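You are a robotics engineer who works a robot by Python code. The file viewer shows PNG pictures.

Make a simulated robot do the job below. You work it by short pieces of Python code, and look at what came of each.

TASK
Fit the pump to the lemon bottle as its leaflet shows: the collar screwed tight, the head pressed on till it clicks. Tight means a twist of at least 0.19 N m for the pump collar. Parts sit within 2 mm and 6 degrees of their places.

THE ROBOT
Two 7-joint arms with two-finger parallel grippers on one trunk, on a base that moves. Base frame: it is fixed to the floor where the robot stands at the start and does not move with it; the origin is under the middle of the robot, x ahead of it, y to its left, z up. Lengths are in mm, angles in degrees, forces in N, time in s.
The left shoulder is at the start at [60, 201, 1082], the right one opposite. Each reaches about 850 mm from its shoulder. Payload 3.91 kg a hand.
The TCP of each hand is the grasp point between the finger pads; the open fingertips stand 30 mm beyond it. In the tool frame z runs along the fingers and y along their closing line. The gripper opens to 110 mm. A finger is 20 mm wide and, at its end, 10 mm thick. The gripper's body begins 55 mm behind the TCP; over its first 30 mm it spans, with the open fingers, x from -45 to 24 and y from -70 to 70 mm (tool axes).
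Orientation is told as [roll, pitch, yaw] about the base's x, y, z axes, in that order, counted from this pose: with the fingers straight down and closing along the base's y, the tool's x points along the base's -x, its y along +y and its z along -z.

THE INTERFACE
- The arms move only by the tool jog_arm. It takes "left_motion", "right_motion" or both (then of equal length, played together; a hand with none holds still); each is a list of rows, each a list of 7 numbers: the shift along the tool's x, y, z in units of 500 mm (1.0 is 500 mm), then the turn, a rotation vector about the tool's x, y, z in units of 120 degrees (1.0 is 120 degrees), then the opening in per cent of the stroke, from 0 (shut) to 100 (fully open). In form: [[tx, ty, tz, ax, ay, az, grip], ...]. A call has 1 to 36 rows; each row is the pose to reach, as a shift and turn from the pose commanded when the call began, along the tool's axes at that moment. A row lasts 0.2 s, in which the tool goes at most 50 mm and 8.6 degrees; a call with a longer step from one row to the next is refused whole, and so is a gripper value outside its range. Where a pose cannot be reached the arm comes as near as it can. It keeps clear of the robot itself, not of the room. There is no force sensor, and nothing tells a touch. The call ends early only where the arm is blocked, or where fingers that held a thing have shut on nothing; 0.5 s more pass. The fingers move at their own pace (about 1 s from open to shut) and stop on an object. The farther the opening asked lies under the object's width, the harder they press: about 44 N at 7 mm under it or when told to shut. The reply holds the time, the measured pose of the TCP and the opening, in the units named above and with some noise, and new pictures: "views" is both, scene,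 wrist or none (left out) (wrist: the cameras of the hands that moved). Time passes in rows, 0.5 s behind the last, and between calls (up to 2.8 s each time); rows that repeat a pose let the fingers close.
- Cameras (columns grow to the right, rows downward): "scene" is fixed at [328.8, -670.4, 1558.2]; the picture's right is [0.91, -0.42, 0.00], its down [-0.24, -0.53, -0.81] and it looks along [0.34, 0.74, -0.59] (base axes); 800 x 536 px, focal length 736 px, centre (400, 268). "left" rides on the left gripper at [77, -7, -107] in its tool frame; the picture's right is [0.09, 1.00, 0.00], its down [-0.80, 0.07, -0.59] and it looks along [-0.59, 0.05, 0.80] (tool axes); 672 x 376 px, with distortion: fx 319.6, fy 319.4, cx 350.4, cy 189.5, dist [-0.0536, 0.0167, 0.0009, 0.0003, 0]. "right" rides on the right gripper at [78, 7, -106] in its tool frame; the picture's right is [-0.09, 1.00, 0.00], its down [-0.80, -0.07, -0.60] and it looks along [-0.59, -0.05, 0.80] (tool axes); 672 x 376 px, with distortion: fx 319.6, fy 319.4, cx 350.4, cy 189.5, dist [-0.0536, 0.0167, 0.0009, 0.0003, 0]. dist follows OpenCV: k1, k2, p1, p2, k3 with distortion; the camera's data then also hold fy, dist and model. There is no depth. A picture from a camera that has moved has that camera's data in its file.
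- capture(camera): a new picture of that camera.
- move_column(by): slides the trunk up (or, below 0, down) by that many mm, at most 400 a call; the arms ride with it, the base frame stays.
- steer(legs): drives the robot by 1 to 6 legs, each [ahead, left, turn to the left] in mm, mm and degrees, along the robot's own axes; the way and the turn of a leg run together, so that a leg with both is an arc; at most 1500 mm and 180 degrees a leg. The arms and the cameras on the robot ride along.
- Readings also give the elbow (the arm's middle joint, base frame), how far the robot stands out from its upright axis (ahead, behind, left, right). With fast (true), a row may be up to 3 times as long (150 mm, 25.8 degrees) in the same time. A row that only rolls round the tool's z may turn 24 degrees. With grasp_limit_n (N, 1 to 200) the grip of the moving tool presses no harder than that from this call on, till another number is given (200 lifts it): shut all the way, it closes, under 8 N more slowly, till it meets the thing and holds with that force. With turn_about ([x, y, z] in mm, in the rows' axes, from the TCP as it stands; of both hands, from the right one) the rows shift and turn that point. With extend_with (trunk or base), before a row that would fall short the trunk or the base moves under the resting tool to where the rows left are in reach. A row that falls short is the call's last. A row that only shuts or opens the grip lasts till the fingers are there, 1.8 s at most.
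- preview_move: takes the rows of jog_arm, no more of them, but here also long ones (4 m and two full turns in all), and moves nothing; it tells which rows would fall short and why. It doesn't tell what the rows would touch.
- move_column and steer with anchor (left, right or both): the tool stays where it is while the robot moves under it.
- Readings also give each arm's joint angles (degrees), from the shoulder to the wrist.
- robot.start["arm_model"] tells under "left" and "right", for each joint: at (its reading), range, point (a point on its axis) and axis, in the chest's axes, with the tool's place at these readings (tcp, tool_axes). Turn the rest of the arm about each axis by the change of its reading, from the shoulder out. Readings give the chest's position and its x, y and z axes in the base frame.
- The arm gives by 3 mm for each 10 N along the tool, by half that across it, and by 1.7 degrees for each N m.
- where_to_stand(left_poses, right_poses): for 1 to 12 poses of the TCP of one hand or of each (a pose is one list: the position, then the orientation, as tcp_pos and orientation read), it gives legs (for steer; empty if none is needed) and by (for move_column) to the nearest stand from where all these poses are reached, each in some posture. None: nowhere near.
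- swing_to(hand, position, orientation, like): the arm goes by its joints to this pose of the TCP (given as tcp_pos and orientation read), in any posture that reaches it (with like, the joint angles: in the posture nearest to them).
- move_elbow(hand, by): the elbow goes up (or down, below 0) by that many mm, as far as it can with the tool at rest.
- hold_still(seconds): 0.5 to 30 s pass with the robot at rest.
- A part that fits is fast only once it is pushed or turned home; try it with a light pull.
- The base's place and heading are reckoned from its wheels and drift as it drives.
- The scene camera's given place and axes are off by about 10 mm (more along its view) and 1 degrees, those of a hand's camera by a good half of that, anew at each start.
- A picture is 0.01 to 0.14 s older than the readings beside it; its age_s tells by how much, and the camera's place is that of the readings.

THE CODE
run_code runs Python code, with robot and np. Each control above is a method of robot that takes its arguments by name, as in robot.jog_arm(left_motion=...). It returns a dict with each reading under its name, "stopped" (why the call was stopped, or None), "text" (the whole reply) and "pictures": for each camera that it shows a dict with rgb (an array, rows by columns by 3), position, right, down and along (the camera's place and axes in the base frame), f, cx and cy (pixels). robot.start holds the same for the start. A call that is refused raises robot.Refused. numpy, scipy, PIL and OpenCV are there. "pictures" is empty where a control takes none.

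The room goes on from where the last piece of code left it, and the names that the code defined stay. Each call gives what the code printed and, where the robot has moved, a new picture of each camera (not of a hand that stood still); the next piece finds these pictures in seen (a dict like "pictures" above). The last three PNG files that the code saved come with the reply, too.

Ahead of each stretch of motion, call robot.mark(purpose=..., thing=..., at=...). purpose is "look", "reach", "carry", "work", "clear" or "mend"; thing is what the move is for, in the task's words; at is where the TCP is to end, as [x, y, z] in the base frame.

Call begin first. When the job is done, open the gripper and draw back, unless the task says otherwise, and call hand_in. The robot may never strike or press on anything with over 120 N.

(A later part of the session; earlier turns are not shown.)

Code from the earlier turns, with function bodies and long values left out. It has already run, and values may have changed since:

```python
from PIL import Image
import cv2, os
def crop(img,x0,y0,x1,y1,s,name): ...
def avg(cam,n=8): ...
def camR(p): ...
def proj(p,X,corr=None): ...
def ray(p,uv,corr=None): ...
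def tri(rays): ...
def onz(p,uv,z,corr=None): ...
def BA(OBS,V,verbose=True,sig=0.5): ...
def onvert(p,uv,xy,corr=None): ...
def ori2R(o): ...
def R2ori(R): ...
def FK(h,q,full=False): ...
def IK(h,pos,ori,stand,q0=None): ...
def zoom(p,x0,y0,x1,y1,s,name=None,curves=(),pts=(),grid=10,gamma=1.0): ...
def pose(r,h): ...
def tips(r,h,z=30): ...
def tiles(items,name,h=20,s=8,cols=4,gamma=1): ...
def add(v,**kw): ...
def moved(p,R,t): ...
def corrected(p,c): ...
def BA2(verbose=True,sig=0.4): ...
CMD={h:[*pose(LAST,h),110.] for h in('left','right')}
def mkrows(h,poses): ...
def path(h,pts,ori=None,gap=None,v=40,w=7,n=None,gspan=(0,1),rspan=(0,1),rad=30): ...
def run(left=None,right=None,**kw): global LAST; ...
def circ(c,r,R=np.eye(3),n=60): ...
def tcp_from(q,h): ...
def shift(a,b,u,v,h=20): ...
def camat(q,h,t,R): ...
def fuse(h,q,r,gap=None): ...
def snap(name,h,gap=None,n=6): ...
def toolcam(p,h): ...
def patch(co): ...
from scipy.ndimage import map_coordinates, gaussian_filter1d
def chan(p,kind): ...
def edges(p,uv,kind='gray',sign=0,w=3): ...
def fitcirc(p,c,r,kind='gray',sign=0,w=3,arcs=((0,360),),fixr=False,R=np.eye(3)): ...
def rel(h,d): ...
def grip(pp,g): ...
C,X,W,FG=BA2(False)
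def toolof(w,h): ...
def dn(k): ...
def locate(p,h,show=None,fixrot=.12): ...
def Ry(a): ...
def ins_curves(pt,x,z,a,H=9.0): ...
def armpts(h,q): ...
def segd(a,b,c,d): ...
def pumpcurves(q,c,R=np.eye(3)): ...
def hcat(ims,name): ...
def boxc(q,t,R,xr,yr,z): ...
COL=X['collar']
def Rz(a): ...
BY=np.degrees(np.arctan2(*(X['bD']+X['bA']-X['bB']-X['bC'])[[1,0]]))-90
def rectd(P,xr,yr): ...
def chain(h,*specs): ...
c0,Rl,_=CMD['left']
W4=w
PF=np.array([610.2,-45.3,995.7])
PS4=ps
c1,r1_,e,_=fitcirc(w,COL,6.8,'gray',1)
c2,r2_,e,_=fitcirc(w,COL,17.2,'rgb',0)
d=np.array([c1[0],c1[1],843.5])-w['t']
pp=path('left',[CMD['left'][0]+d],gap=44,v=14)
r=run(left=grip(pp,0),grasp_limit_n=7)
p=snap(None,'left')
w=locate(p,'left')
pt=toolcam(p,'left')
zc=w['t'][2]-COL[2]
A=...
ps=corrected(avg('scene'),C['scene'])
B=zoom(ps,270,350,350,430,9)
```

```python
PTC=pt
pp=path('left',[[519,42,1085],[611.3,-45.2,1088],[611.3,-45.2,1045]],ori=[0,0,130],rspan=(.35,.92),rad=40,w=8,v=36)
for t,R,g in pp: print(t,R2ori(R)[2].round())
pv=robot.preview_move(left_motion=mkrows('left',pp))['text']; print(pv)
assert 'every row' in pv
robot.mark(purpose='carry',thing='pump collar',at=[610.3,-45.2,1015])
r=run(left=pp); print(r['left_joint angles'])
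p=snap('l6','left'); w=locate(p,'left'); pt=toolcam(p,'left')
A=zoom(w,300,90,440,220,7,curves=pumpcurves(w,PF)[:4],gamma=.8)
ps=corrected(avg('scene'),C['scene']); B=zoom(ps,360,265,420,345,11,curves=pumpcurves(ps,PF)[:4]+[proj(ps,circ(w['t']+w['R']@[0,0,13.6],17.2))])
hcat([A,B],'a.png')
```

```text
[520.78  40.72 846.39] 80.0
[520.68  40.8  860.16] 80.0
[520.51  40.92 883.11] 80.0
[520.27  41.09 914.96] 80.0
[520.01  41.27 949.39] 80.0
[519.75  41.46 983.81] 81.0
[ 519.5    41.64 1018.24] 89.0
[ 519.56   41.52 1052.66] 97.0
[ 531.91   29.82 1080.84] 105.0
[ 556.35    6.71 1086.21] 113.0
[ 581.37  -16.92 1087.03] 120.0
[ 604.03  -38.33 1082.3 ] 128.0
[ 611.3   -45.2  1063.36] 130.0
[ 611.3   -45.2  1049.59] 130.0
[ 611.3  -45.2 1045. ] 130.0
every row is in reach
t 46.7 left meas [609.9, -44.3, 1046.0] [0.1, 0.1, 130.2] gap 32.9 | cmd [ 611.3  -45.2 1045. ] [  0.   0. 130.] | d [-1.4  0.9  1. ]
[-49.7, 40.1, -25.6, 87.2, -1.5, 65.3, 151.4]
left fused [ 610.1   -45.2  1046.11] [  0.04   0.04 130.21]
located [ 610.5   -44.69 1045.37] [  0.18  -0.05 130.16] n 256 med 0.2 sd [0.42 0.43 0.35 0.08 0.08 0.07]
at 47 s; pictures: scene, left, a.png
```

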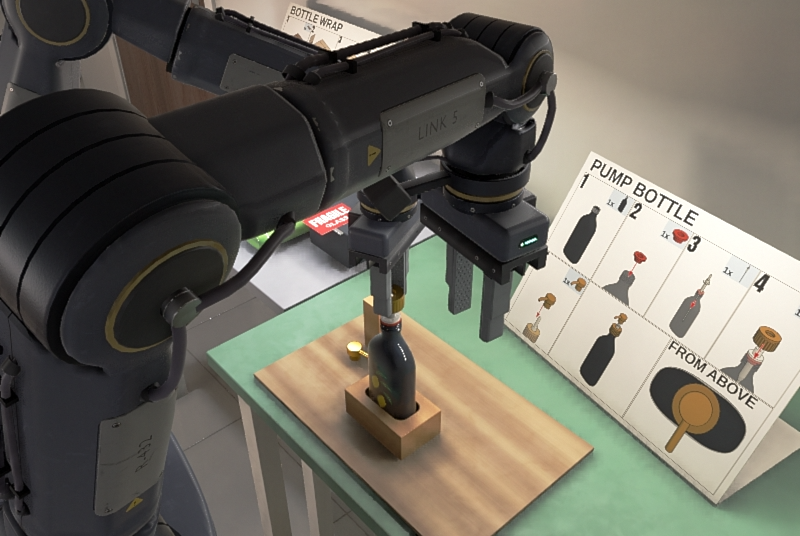

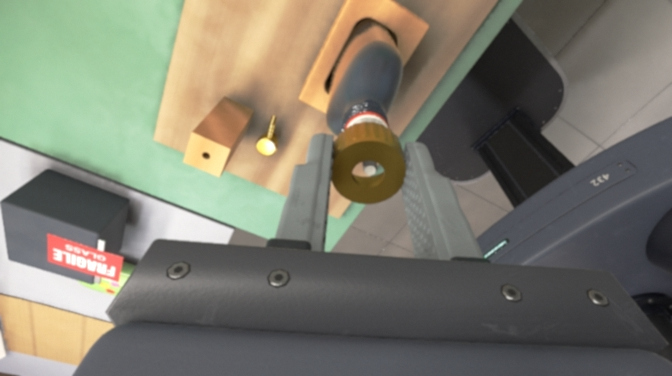

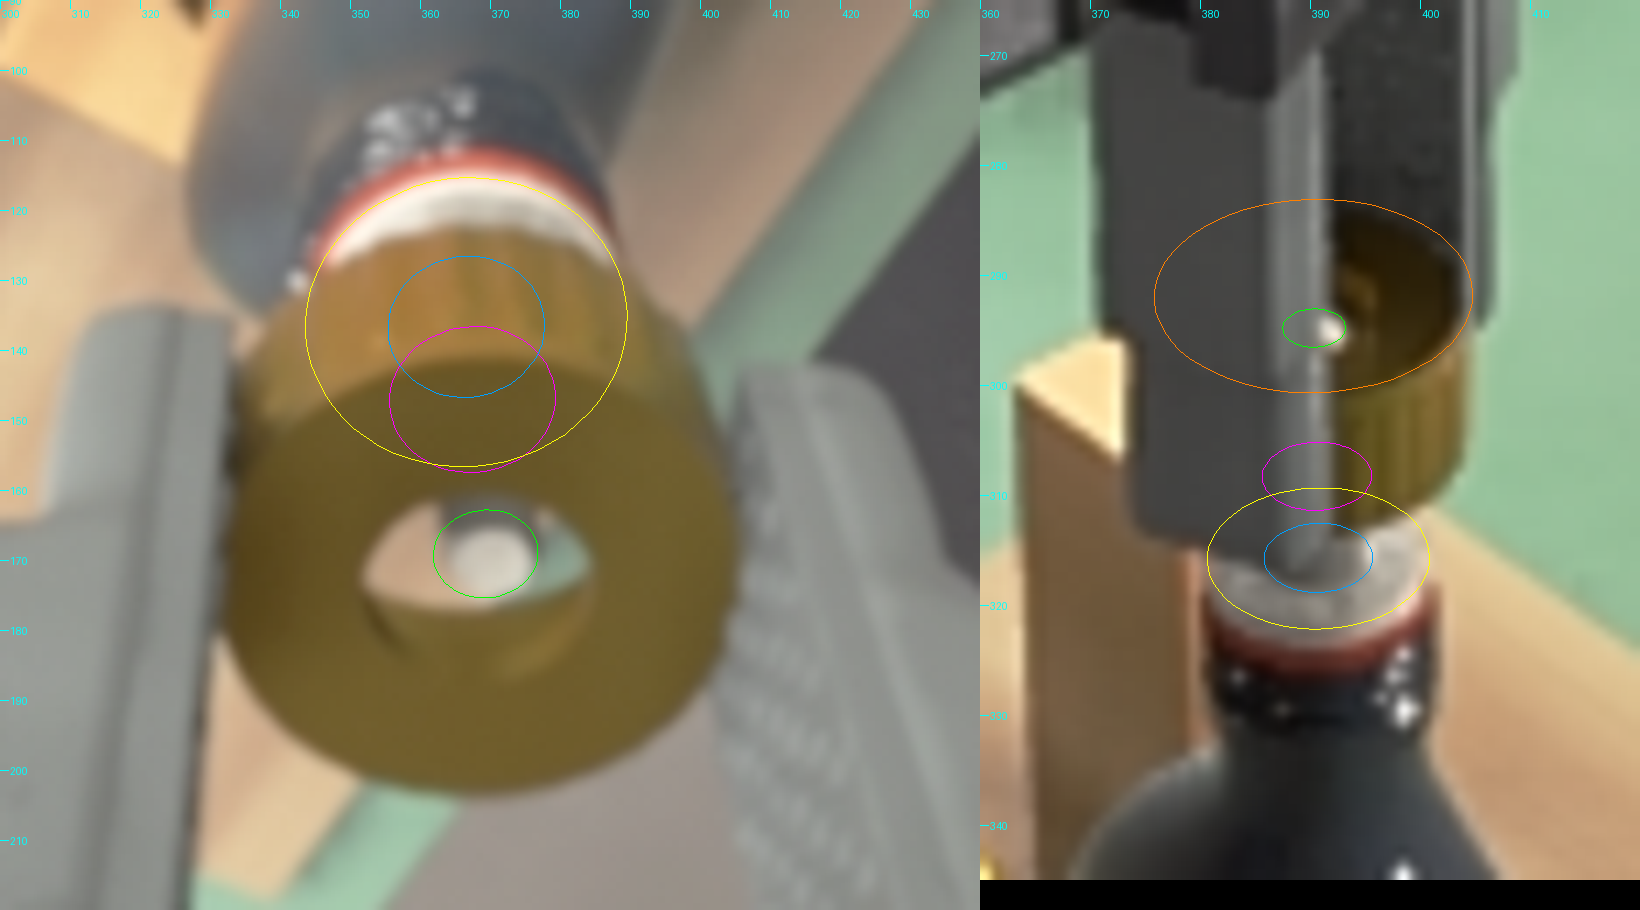

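```python
c0=CMD['left'][0]
r=run(left=path('left',[c0+[-.7,-.55,-6],c0+[-.7,-.55,-22]],v=6,rad=2)); print(r['left_joint angles'])
def lookcol(name='a.png'):
    global p,w,pt,ps
    p=snap(None,'left'); w=locate(p,'left'); pt=toolcam(p,'left')
    print('collar in tool',fitcirc(pt,[0,0,13.6],17.,'rgb',0,w=4,arcs=((-50,50),(130,230)))[:3])
    A=zoom(w,300,90,440,220,7,curves=pumpcurves(w,PF)[:2]+[proj(pt,circ([0,0,13.6],17)),proj(pt,circ([0,0,13.6],6.8))],gamma=.8)
    ps=corrected(avg('scene'),C['scene']); B=zoom(ps,360,275,420,355,11,curves=pumpcurves(ps,PF)[:2]+[proj(ps,circ(w['t']+w['R']@[0,0,13.6],17))],gamma=.8)
    hcat([A,B],name)
lookcol()
```

```text
t 48.0 left meas [609.8, -44.5, 1023.3] [0.1, 0.1, 130.2] gap 32.9 | cmd [ 610.6   -45.75 1023.  ] [  0.   0. 130.] | d [-0.8   1.25  0.3 ]
[-49.0, 41.7, -25.4, 89.1, -1.1, 61.7, 151.0]
left fused [ 610.16  -45.57 1023.77] [  0.05   0.07 130.13]
located [ 610.69  -45.37 1023.34] [  0.2   -0.03 130.08] n 263 med 0.2 sd [0.37 0.36 0.3  0.08 0.08 0.07]
collar in tool (array([ 0.  , -0.03, 13.6 ]), np.float64(16.79852737944606), np.float64(0.05041500724157011))
at 48 s; pictures: scene, left, a.png
```

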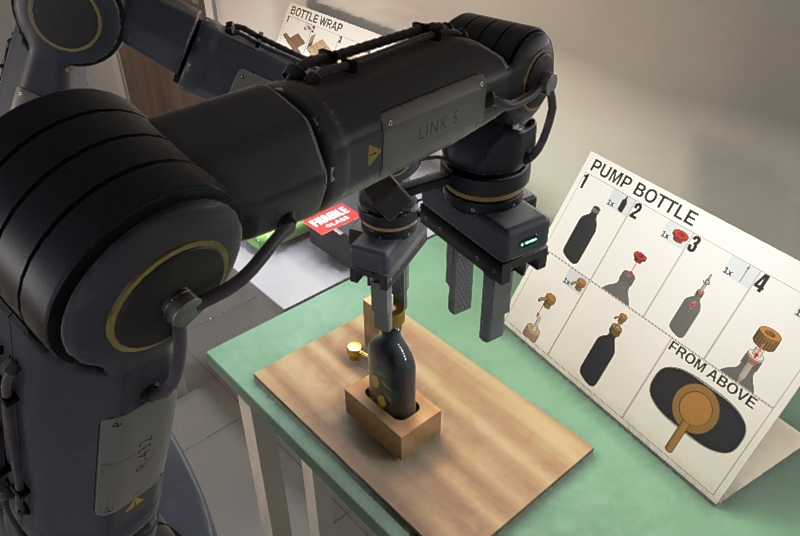

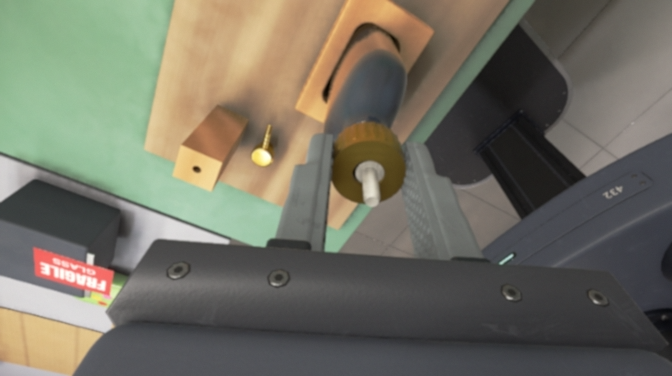

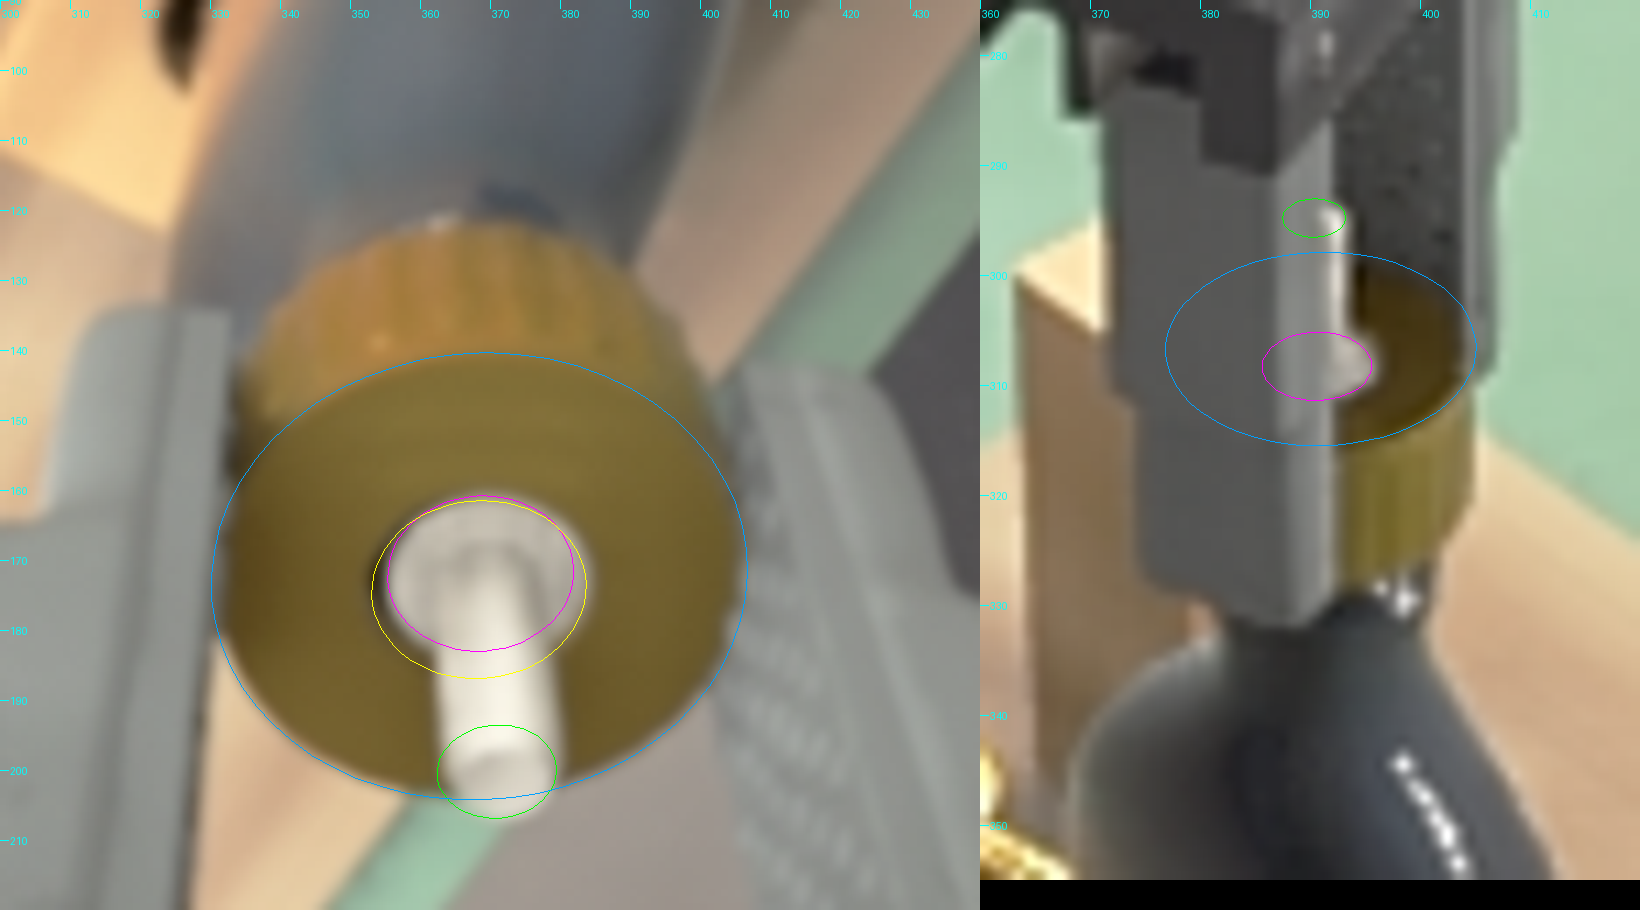

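```python
c0=CMD['left'][0]
r=run(left=path('left',[c0+[-.6,0,-4.5]],n=3)); print(r['left_joint angles'])
lookcol()
```

```text
t 48.9 left meas [610.0, -46.1, 1018.8] [0.1, 0.1, 130.2] gap 32.9 | cmd [ 610.    -45.75 1018.5 ] [  0.   0. 130.] | d [ 0.   -0.35  0.3 ]
[-48.9, 42.0, -25.4, 89.5, -1.0, 61.0, 151.0]
left fused [ 609.74  -46.3  1019.64] [  0.08   0.06 130.19]
located [ 610.06  -45.39 1019.14] [  0.22  -0.05 130.13] n 264 med 0.19 sd [0.35 0.35 0.29 0.08 0.08 0.07]
collar in tool (array([ 0.03, -0.03, 13.6 ]), np.float64(16.755469074536265), np.float64(0.0620321752782278))
at 49 s; pictures: scene, left, a.png
```

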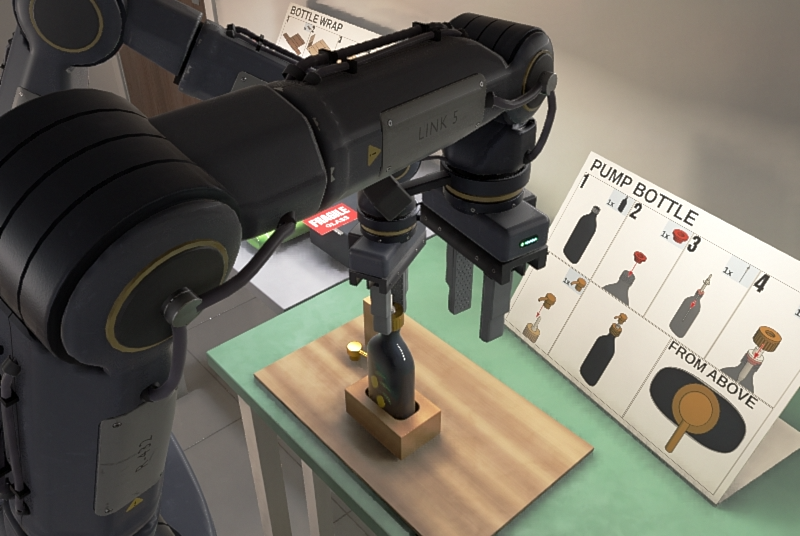

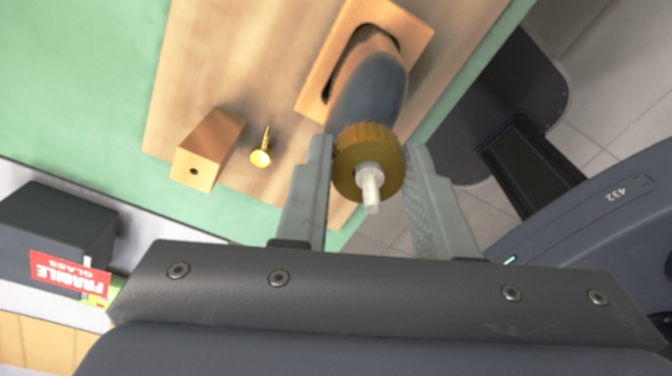

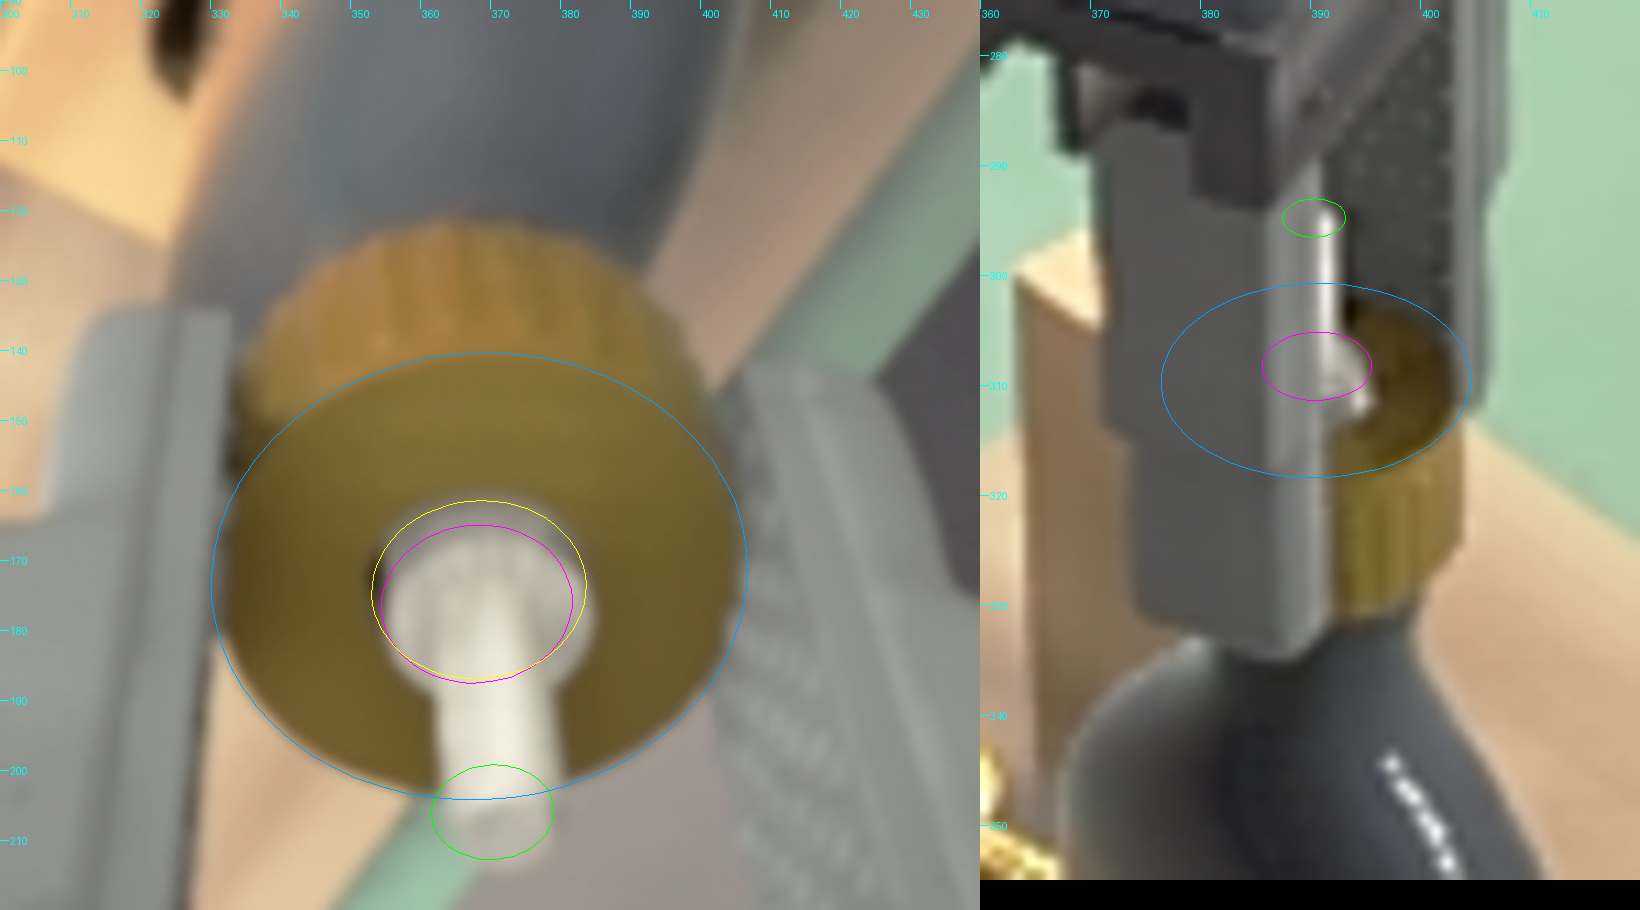

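```python
c0=CMD['left'][0]
r=run(left=path('left',[c0+[.5,0,-2.2]],n=2)); print(r['left_joint angles'])
lookcol()
```

```text
t 49.4 left meas [610.2, -46.2, 1018.8] [0.1, 0.2, 130.2] gap 32.9 | cmd [ 610.5   -45.75 1016.3 ] [  0.   0. 130.] | d [-0.3  -0.45  2.5 ]
[-48.9, 42.1, -25.3, 89.4, -1.0, 61.0, 151.0]
left fused [ 609.92  -46.4  1019.63] [  0.07   0.12 130.19]
located [ 610.4   -45.5  1019.18] [  0.22  -0.01 130.12] n 264 med 0.23 sd [0.36 0.35 0.29 0.08 0.08 0.07]
collar in tool (array([ 0.04,  0.03, 13.6 ]), np.float64(16.792687368845797), np.float64(0.07389239717462459))
at 49 s; pictures: scene, a.png
```

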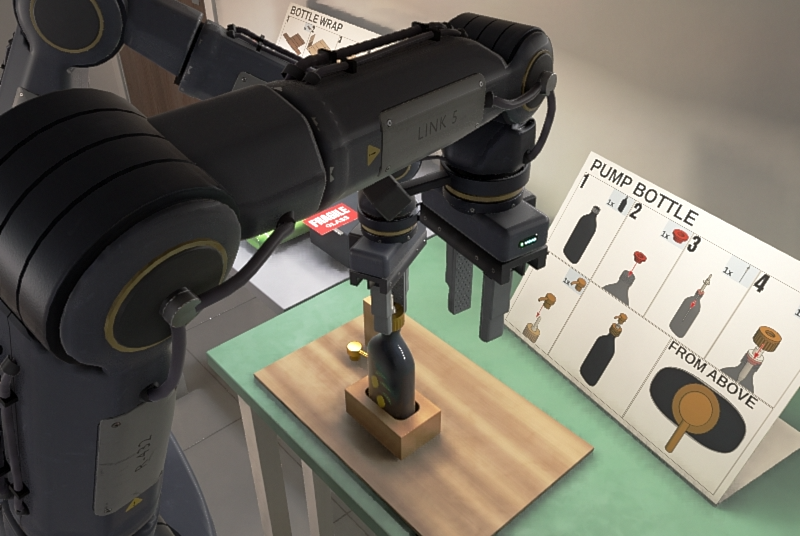

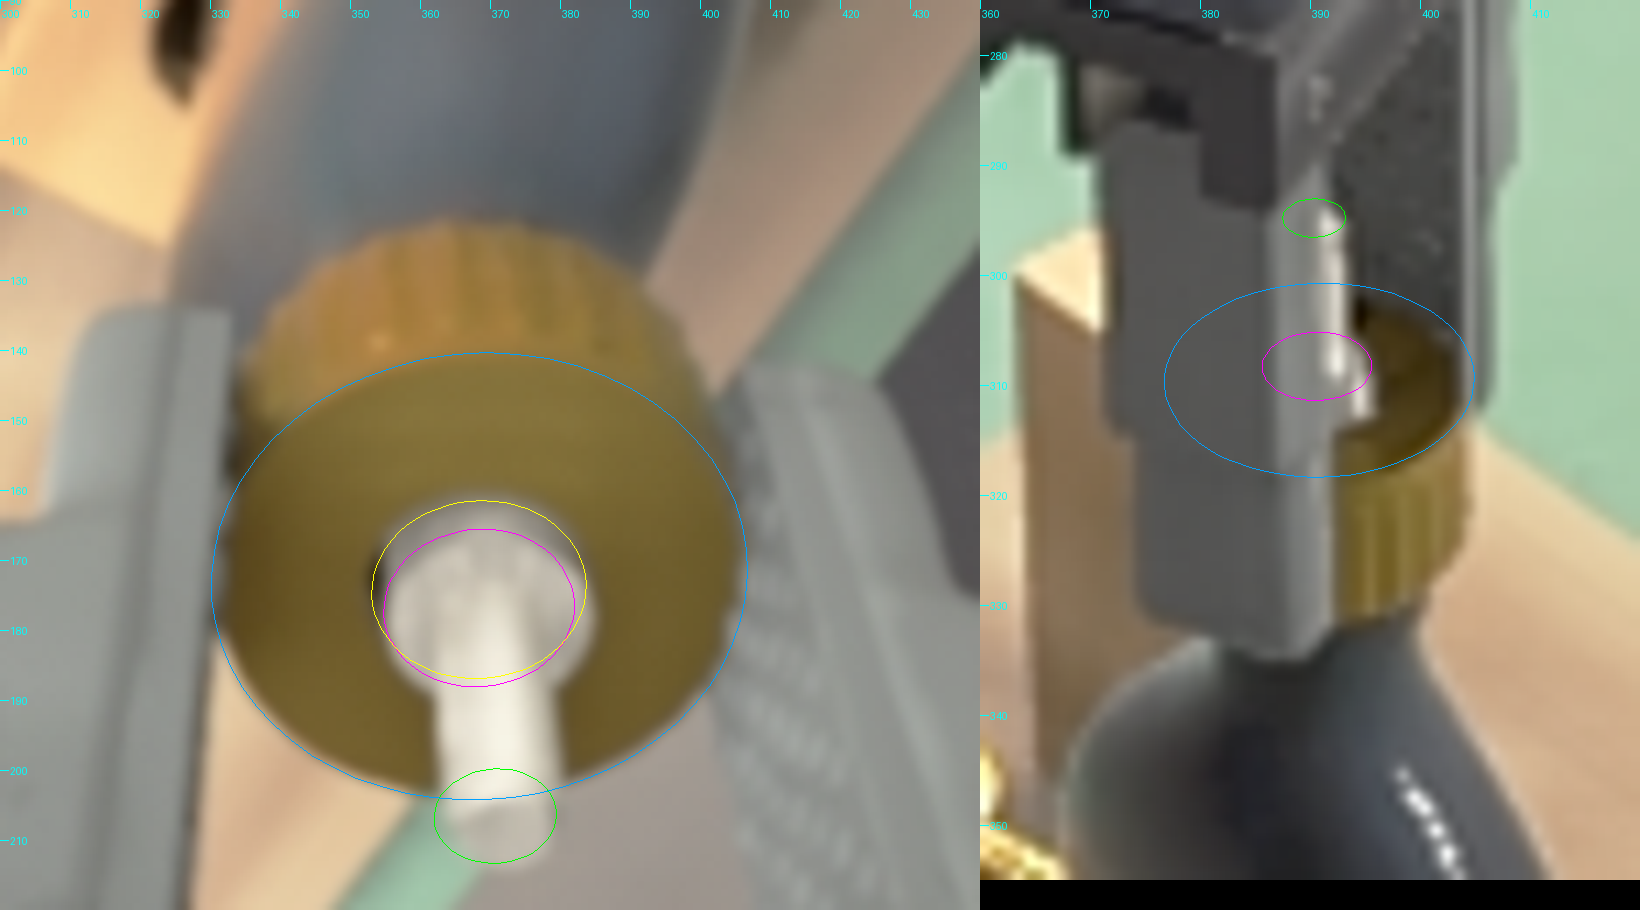

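```python
def roll(h,deg,dz=0,w=18,n=None):
    t0,Rc,g=CMD[h]
    if n is None: n=int(max(2,np.ceil(1.34*abs(deg)/w)))
    def ease(u,a=.25):
        vm=1/(1-a); return vm*u*u/(2*a) if u<a else (1-vm*(1-u)**2/(2*a) if u>1-a else vm*(u-a/2))
    return [(t0+[0,0,dz*ease(i/n)],Rc@Rz(deg*ease(i/n)),g) for i in range(1,n+1)]
HIST=[(130,p,w,ps)]
robot.mark(purpose='work',thing='pump collar',at=[610.3,-45.4,1016.5])
r=run(left=roll('left',122),grasp_limit_n=12); print(r['left_joint angles'])
lookcol(); HIST.append((8,p,w,ps))
```

```text
t 51.8 left meas [609.4, -44.7, 1018.8] [0.1, -0.1, 8.3] gap 32.9 | cmd [ 610.5   -45.75 1016.3 ] [0. 0. 8.] | d [-1.1   1.05  2.5 ]
[-30.1, 39.6, 2.6, 89.6, -20.9, 63.4, 44.2]
left fused [ 609.9   -45.23 1019.22] [ 0.05 -0.1   8.26]
located [ 609.18  -44.75 1019.07] [-0.04 -0.07  8.41] n 394 med 0.21 sd [0.25 0.26 0.16 0.05 0.07 0.06]
collar in tool (array([-0.31, -0.  , 13.6 ]), np.float64(17.17123051388278), np.float64(0.04701206399081315))
at 52 s; pictures: scene, left, a.png
```

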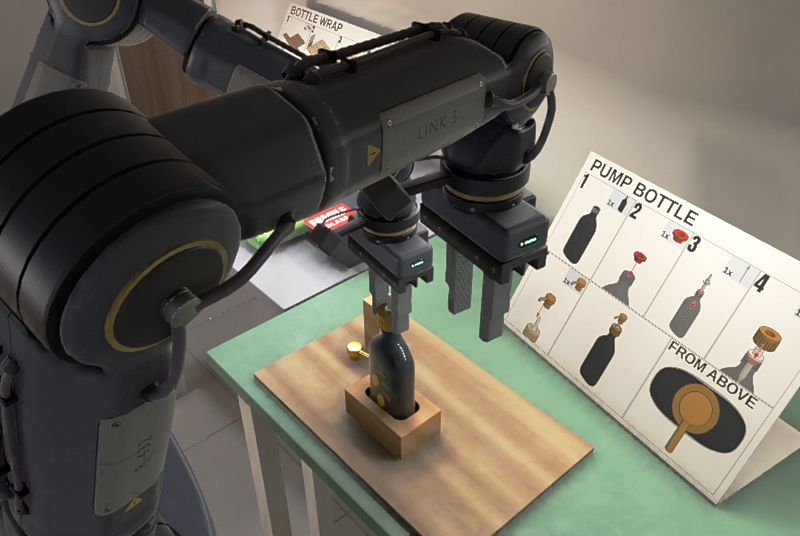

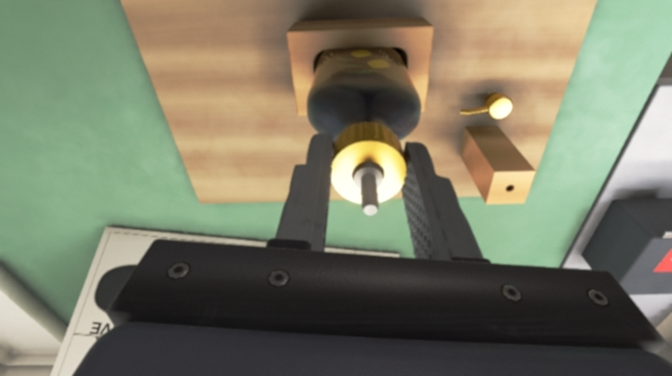

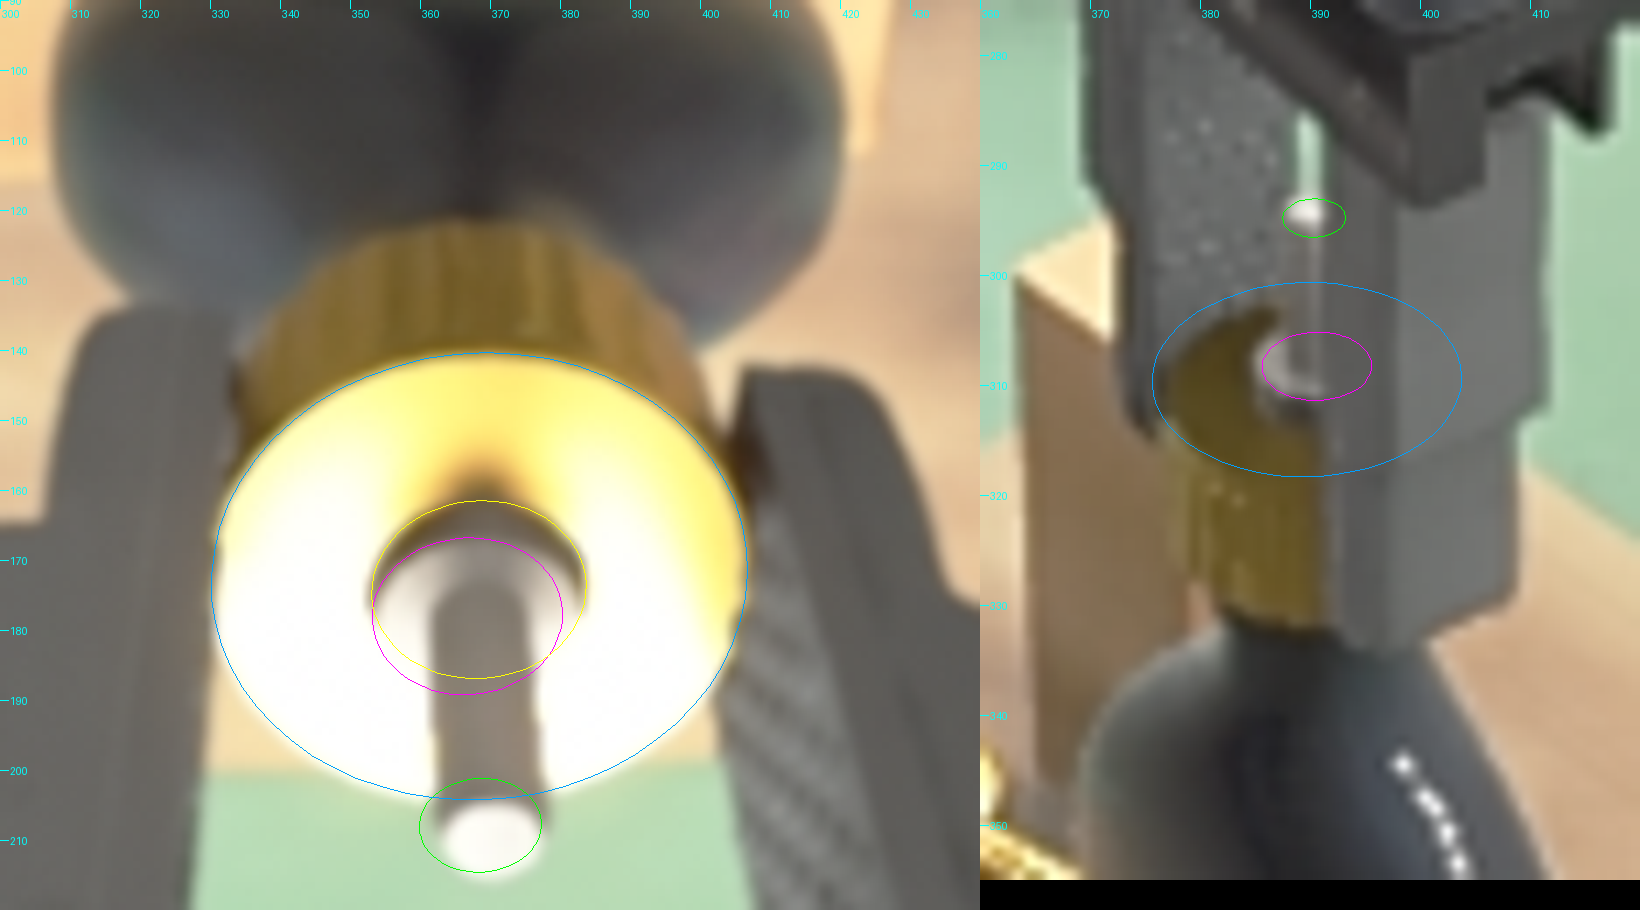

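```python
pp=[(t+[0,0,-.6],R,g) for t,R,g in roll('left',110)]
r=run(left=pp); print(r['left_joint angles'])
lookcol(); HIST.append((-102,p,w,ps))
```

```text
t 53.9 left meas [610.3, -46.5, 1018.6] [-0.1, 0.2, -101.5] gap 32.9 | cmd [ 610.5   -45.75 1015.7 ] [   0.    0. -102.] | d [-0.2  -0.75  2.9 ]
[-14.0, 42.7, 26.9, 89.5, -36.9, 69.2, -53.9]
left fused [ 610.66  -46.64 1018.39] [  -0.07    0.22 -101.54]
located [ 610.72  -46.49 1017.36] [  -0.15    0.2  -101.53] n 201 med 0.13 sd [0.47 0.58 0.31 0.09 0.1  0.08]
collar in tool (array([-0.12,  0.04, 13.6 ]), np.float64(16.741163005570513), np.float64(0.05162356279188529))
at 54 s; pictures: scene, left, a.png
```

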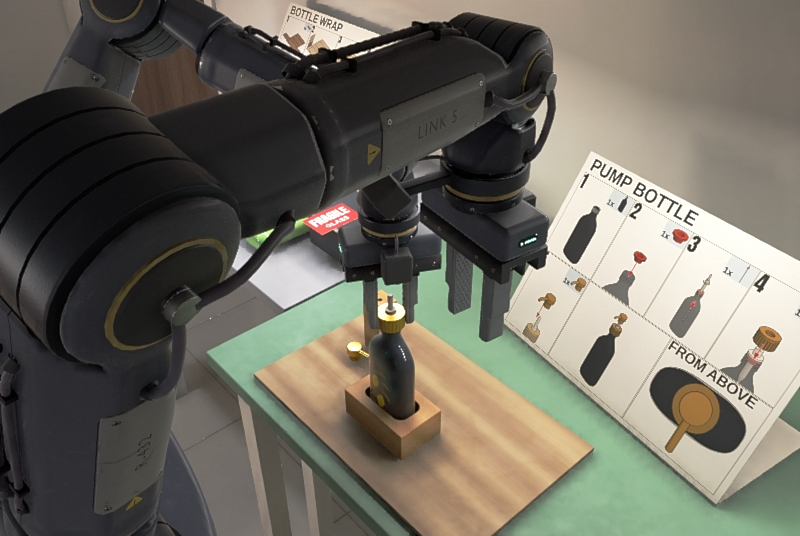

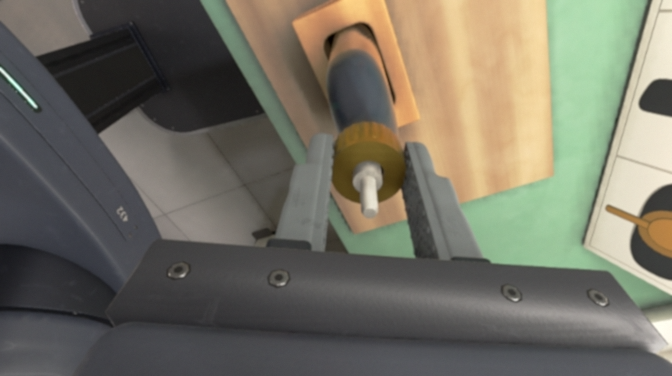

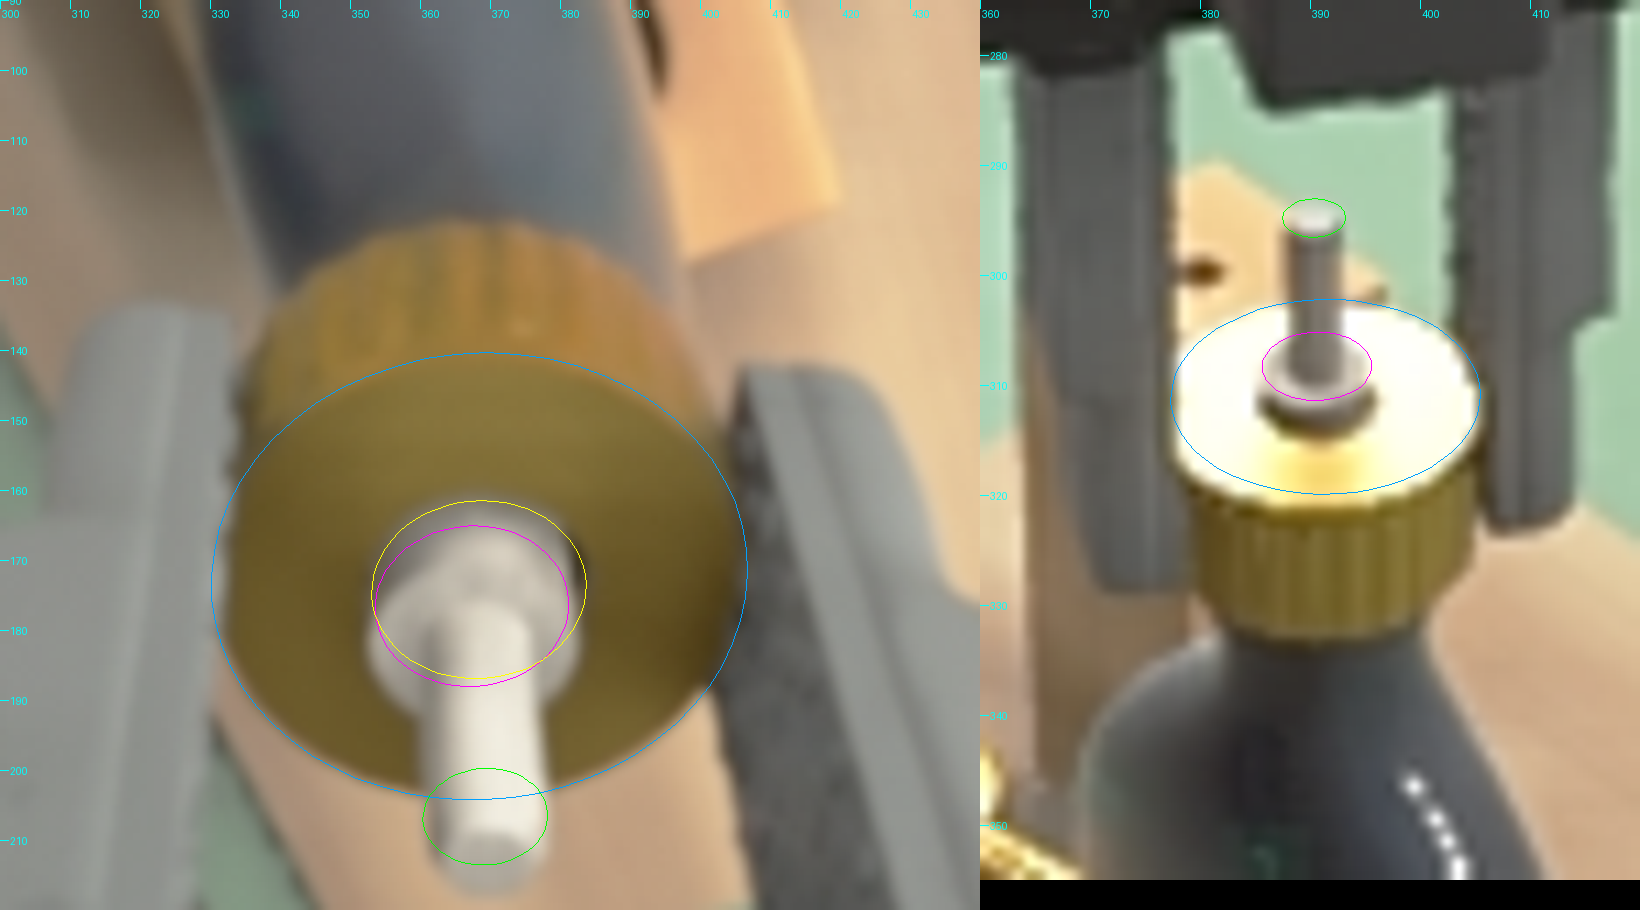

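```python
def ribs(p):
    pt=toolcam(p,'left'); a=np.radians(np.arange(-60,60.01,.15)); zs=np.arange(12,36,.15)
    A,Z=np.meshgrid(a,zs); uv=proj(pt,np.c_[16.8*np.cos(A.ravel()),16.8*np.sin(A.ravel()),Z.ravel()])-.5
    g=map_coordinates(chan(p,'r'),[uv[:,1],uv[:,0]],order=3).reshape(A.shape)
    from scipy.ndimage import gaussian_filter
    g=g-gaussian_filter1d(g,50,axis=1); return np.clip(128+g*10,0,255).astype(np.uint8)
def ortho(w,z,half=70,s=4,c=(610.3,-45)):
    g=np.arange(-half,half,1/s); U,Vv=np.meshgrid(g,g)
    P=np.c_[-Vv.ravel(),-U.ravel(),0*U.ravel()]@Rz(BY).T+[c[0],c[1],z]; uv=(proj(w,P)-.5).astype(np.float32).reshape(*U.shape,2)
    return Image.fromarray(cv2.remap(w['rgb'],uv[...,0],uv[...,1],cv2.INTER_CUBIC))
Image.fromarray(np.vstack([ribs(h[1]) for h in HIST])).save('a.png')
hcat([ortho(W4,851.7,s=3)]+[ortho(h[2],851.7,s=3) for h in HIST],'b.png')
hcat([zoom(q,340,320,445,465,4) for q in [PS4]+[h[3] for h in HIST]],'c.png')
```

```text
at 54 s; pictures: a.png, b.png, c.png
```

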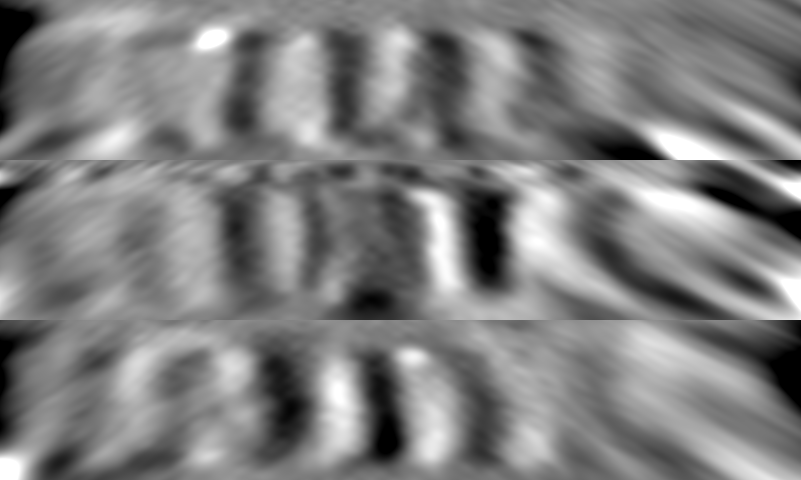

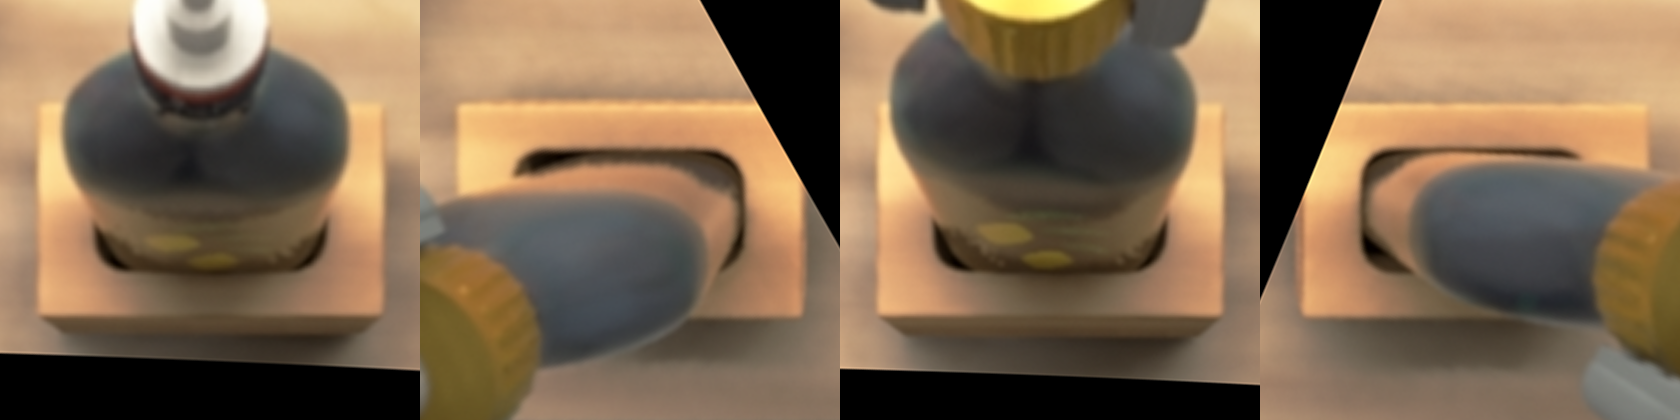

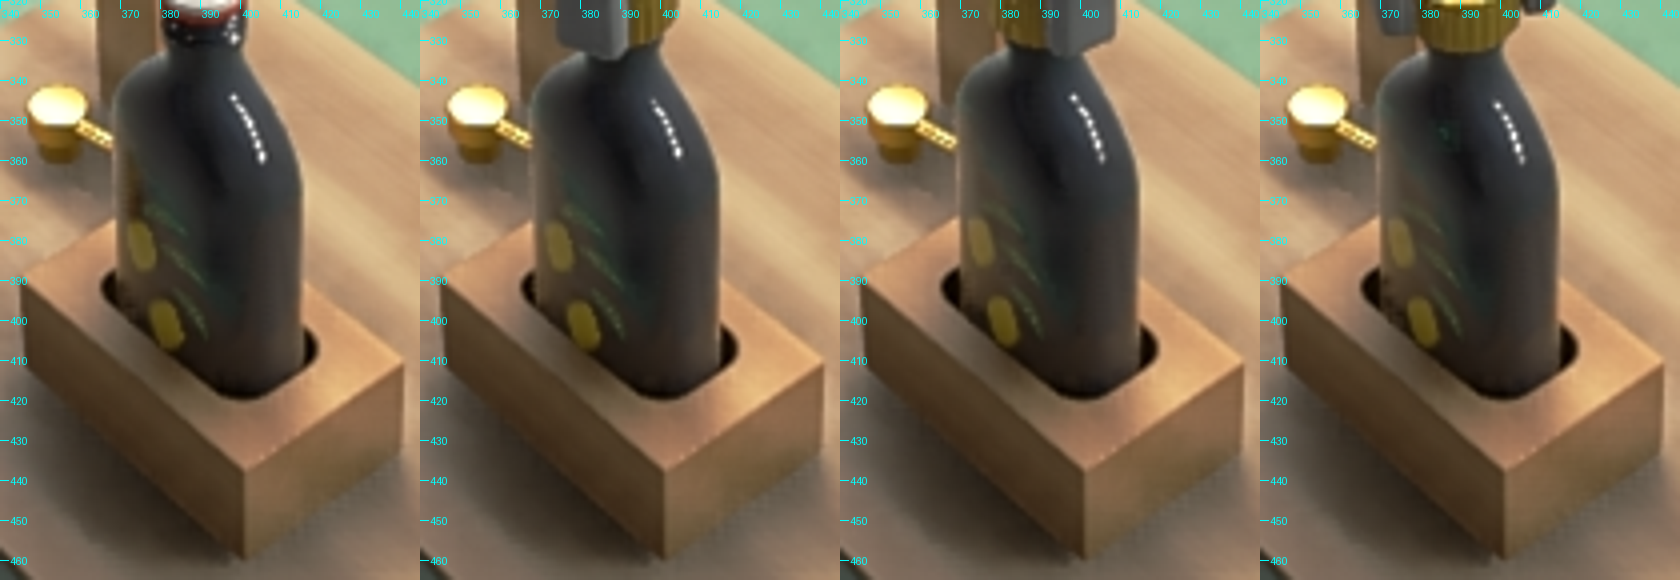

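```python
r=run(left=roll('left',45,w=12)); print(r['left_joint angles'])
lookcol(); HIST.append((-147,p,w,ps))
Image.fromarray(np.vstack([ribs(h[1]) for h in HIST[-2:]])).save('b.png')
```

```text
t 55.5 left meas [610.3, -46.4, 1017.9] [-0.3, 0.1, -146.9] gap 32.9 | cmd [ 610.5   -45.75 1015.7 ] [   0.    0. -147.] | d [-0.2  -0.65  2.2 ]
[-7.9, 45.4, 37.0, 89.5, -43.5, 72.9, -94.7]
left fused [ 609.83  -47.19 1018.7 ] [  -0.23    0.08 -146.94]
located [ 609.37  -45.99 1017.71] [  -0.24    0.15 -146.86] n 250 med 0.19 sd [0.43 0.31 0.22 0.07 0.09 0.09]
collar in tool (array([-0.14, -0.01, 13.6 ]), np.float64(16.717184273990032), np.float64(0.05466736107475079))
at 55 s; pictures: scene, left, a.png, b.png
```

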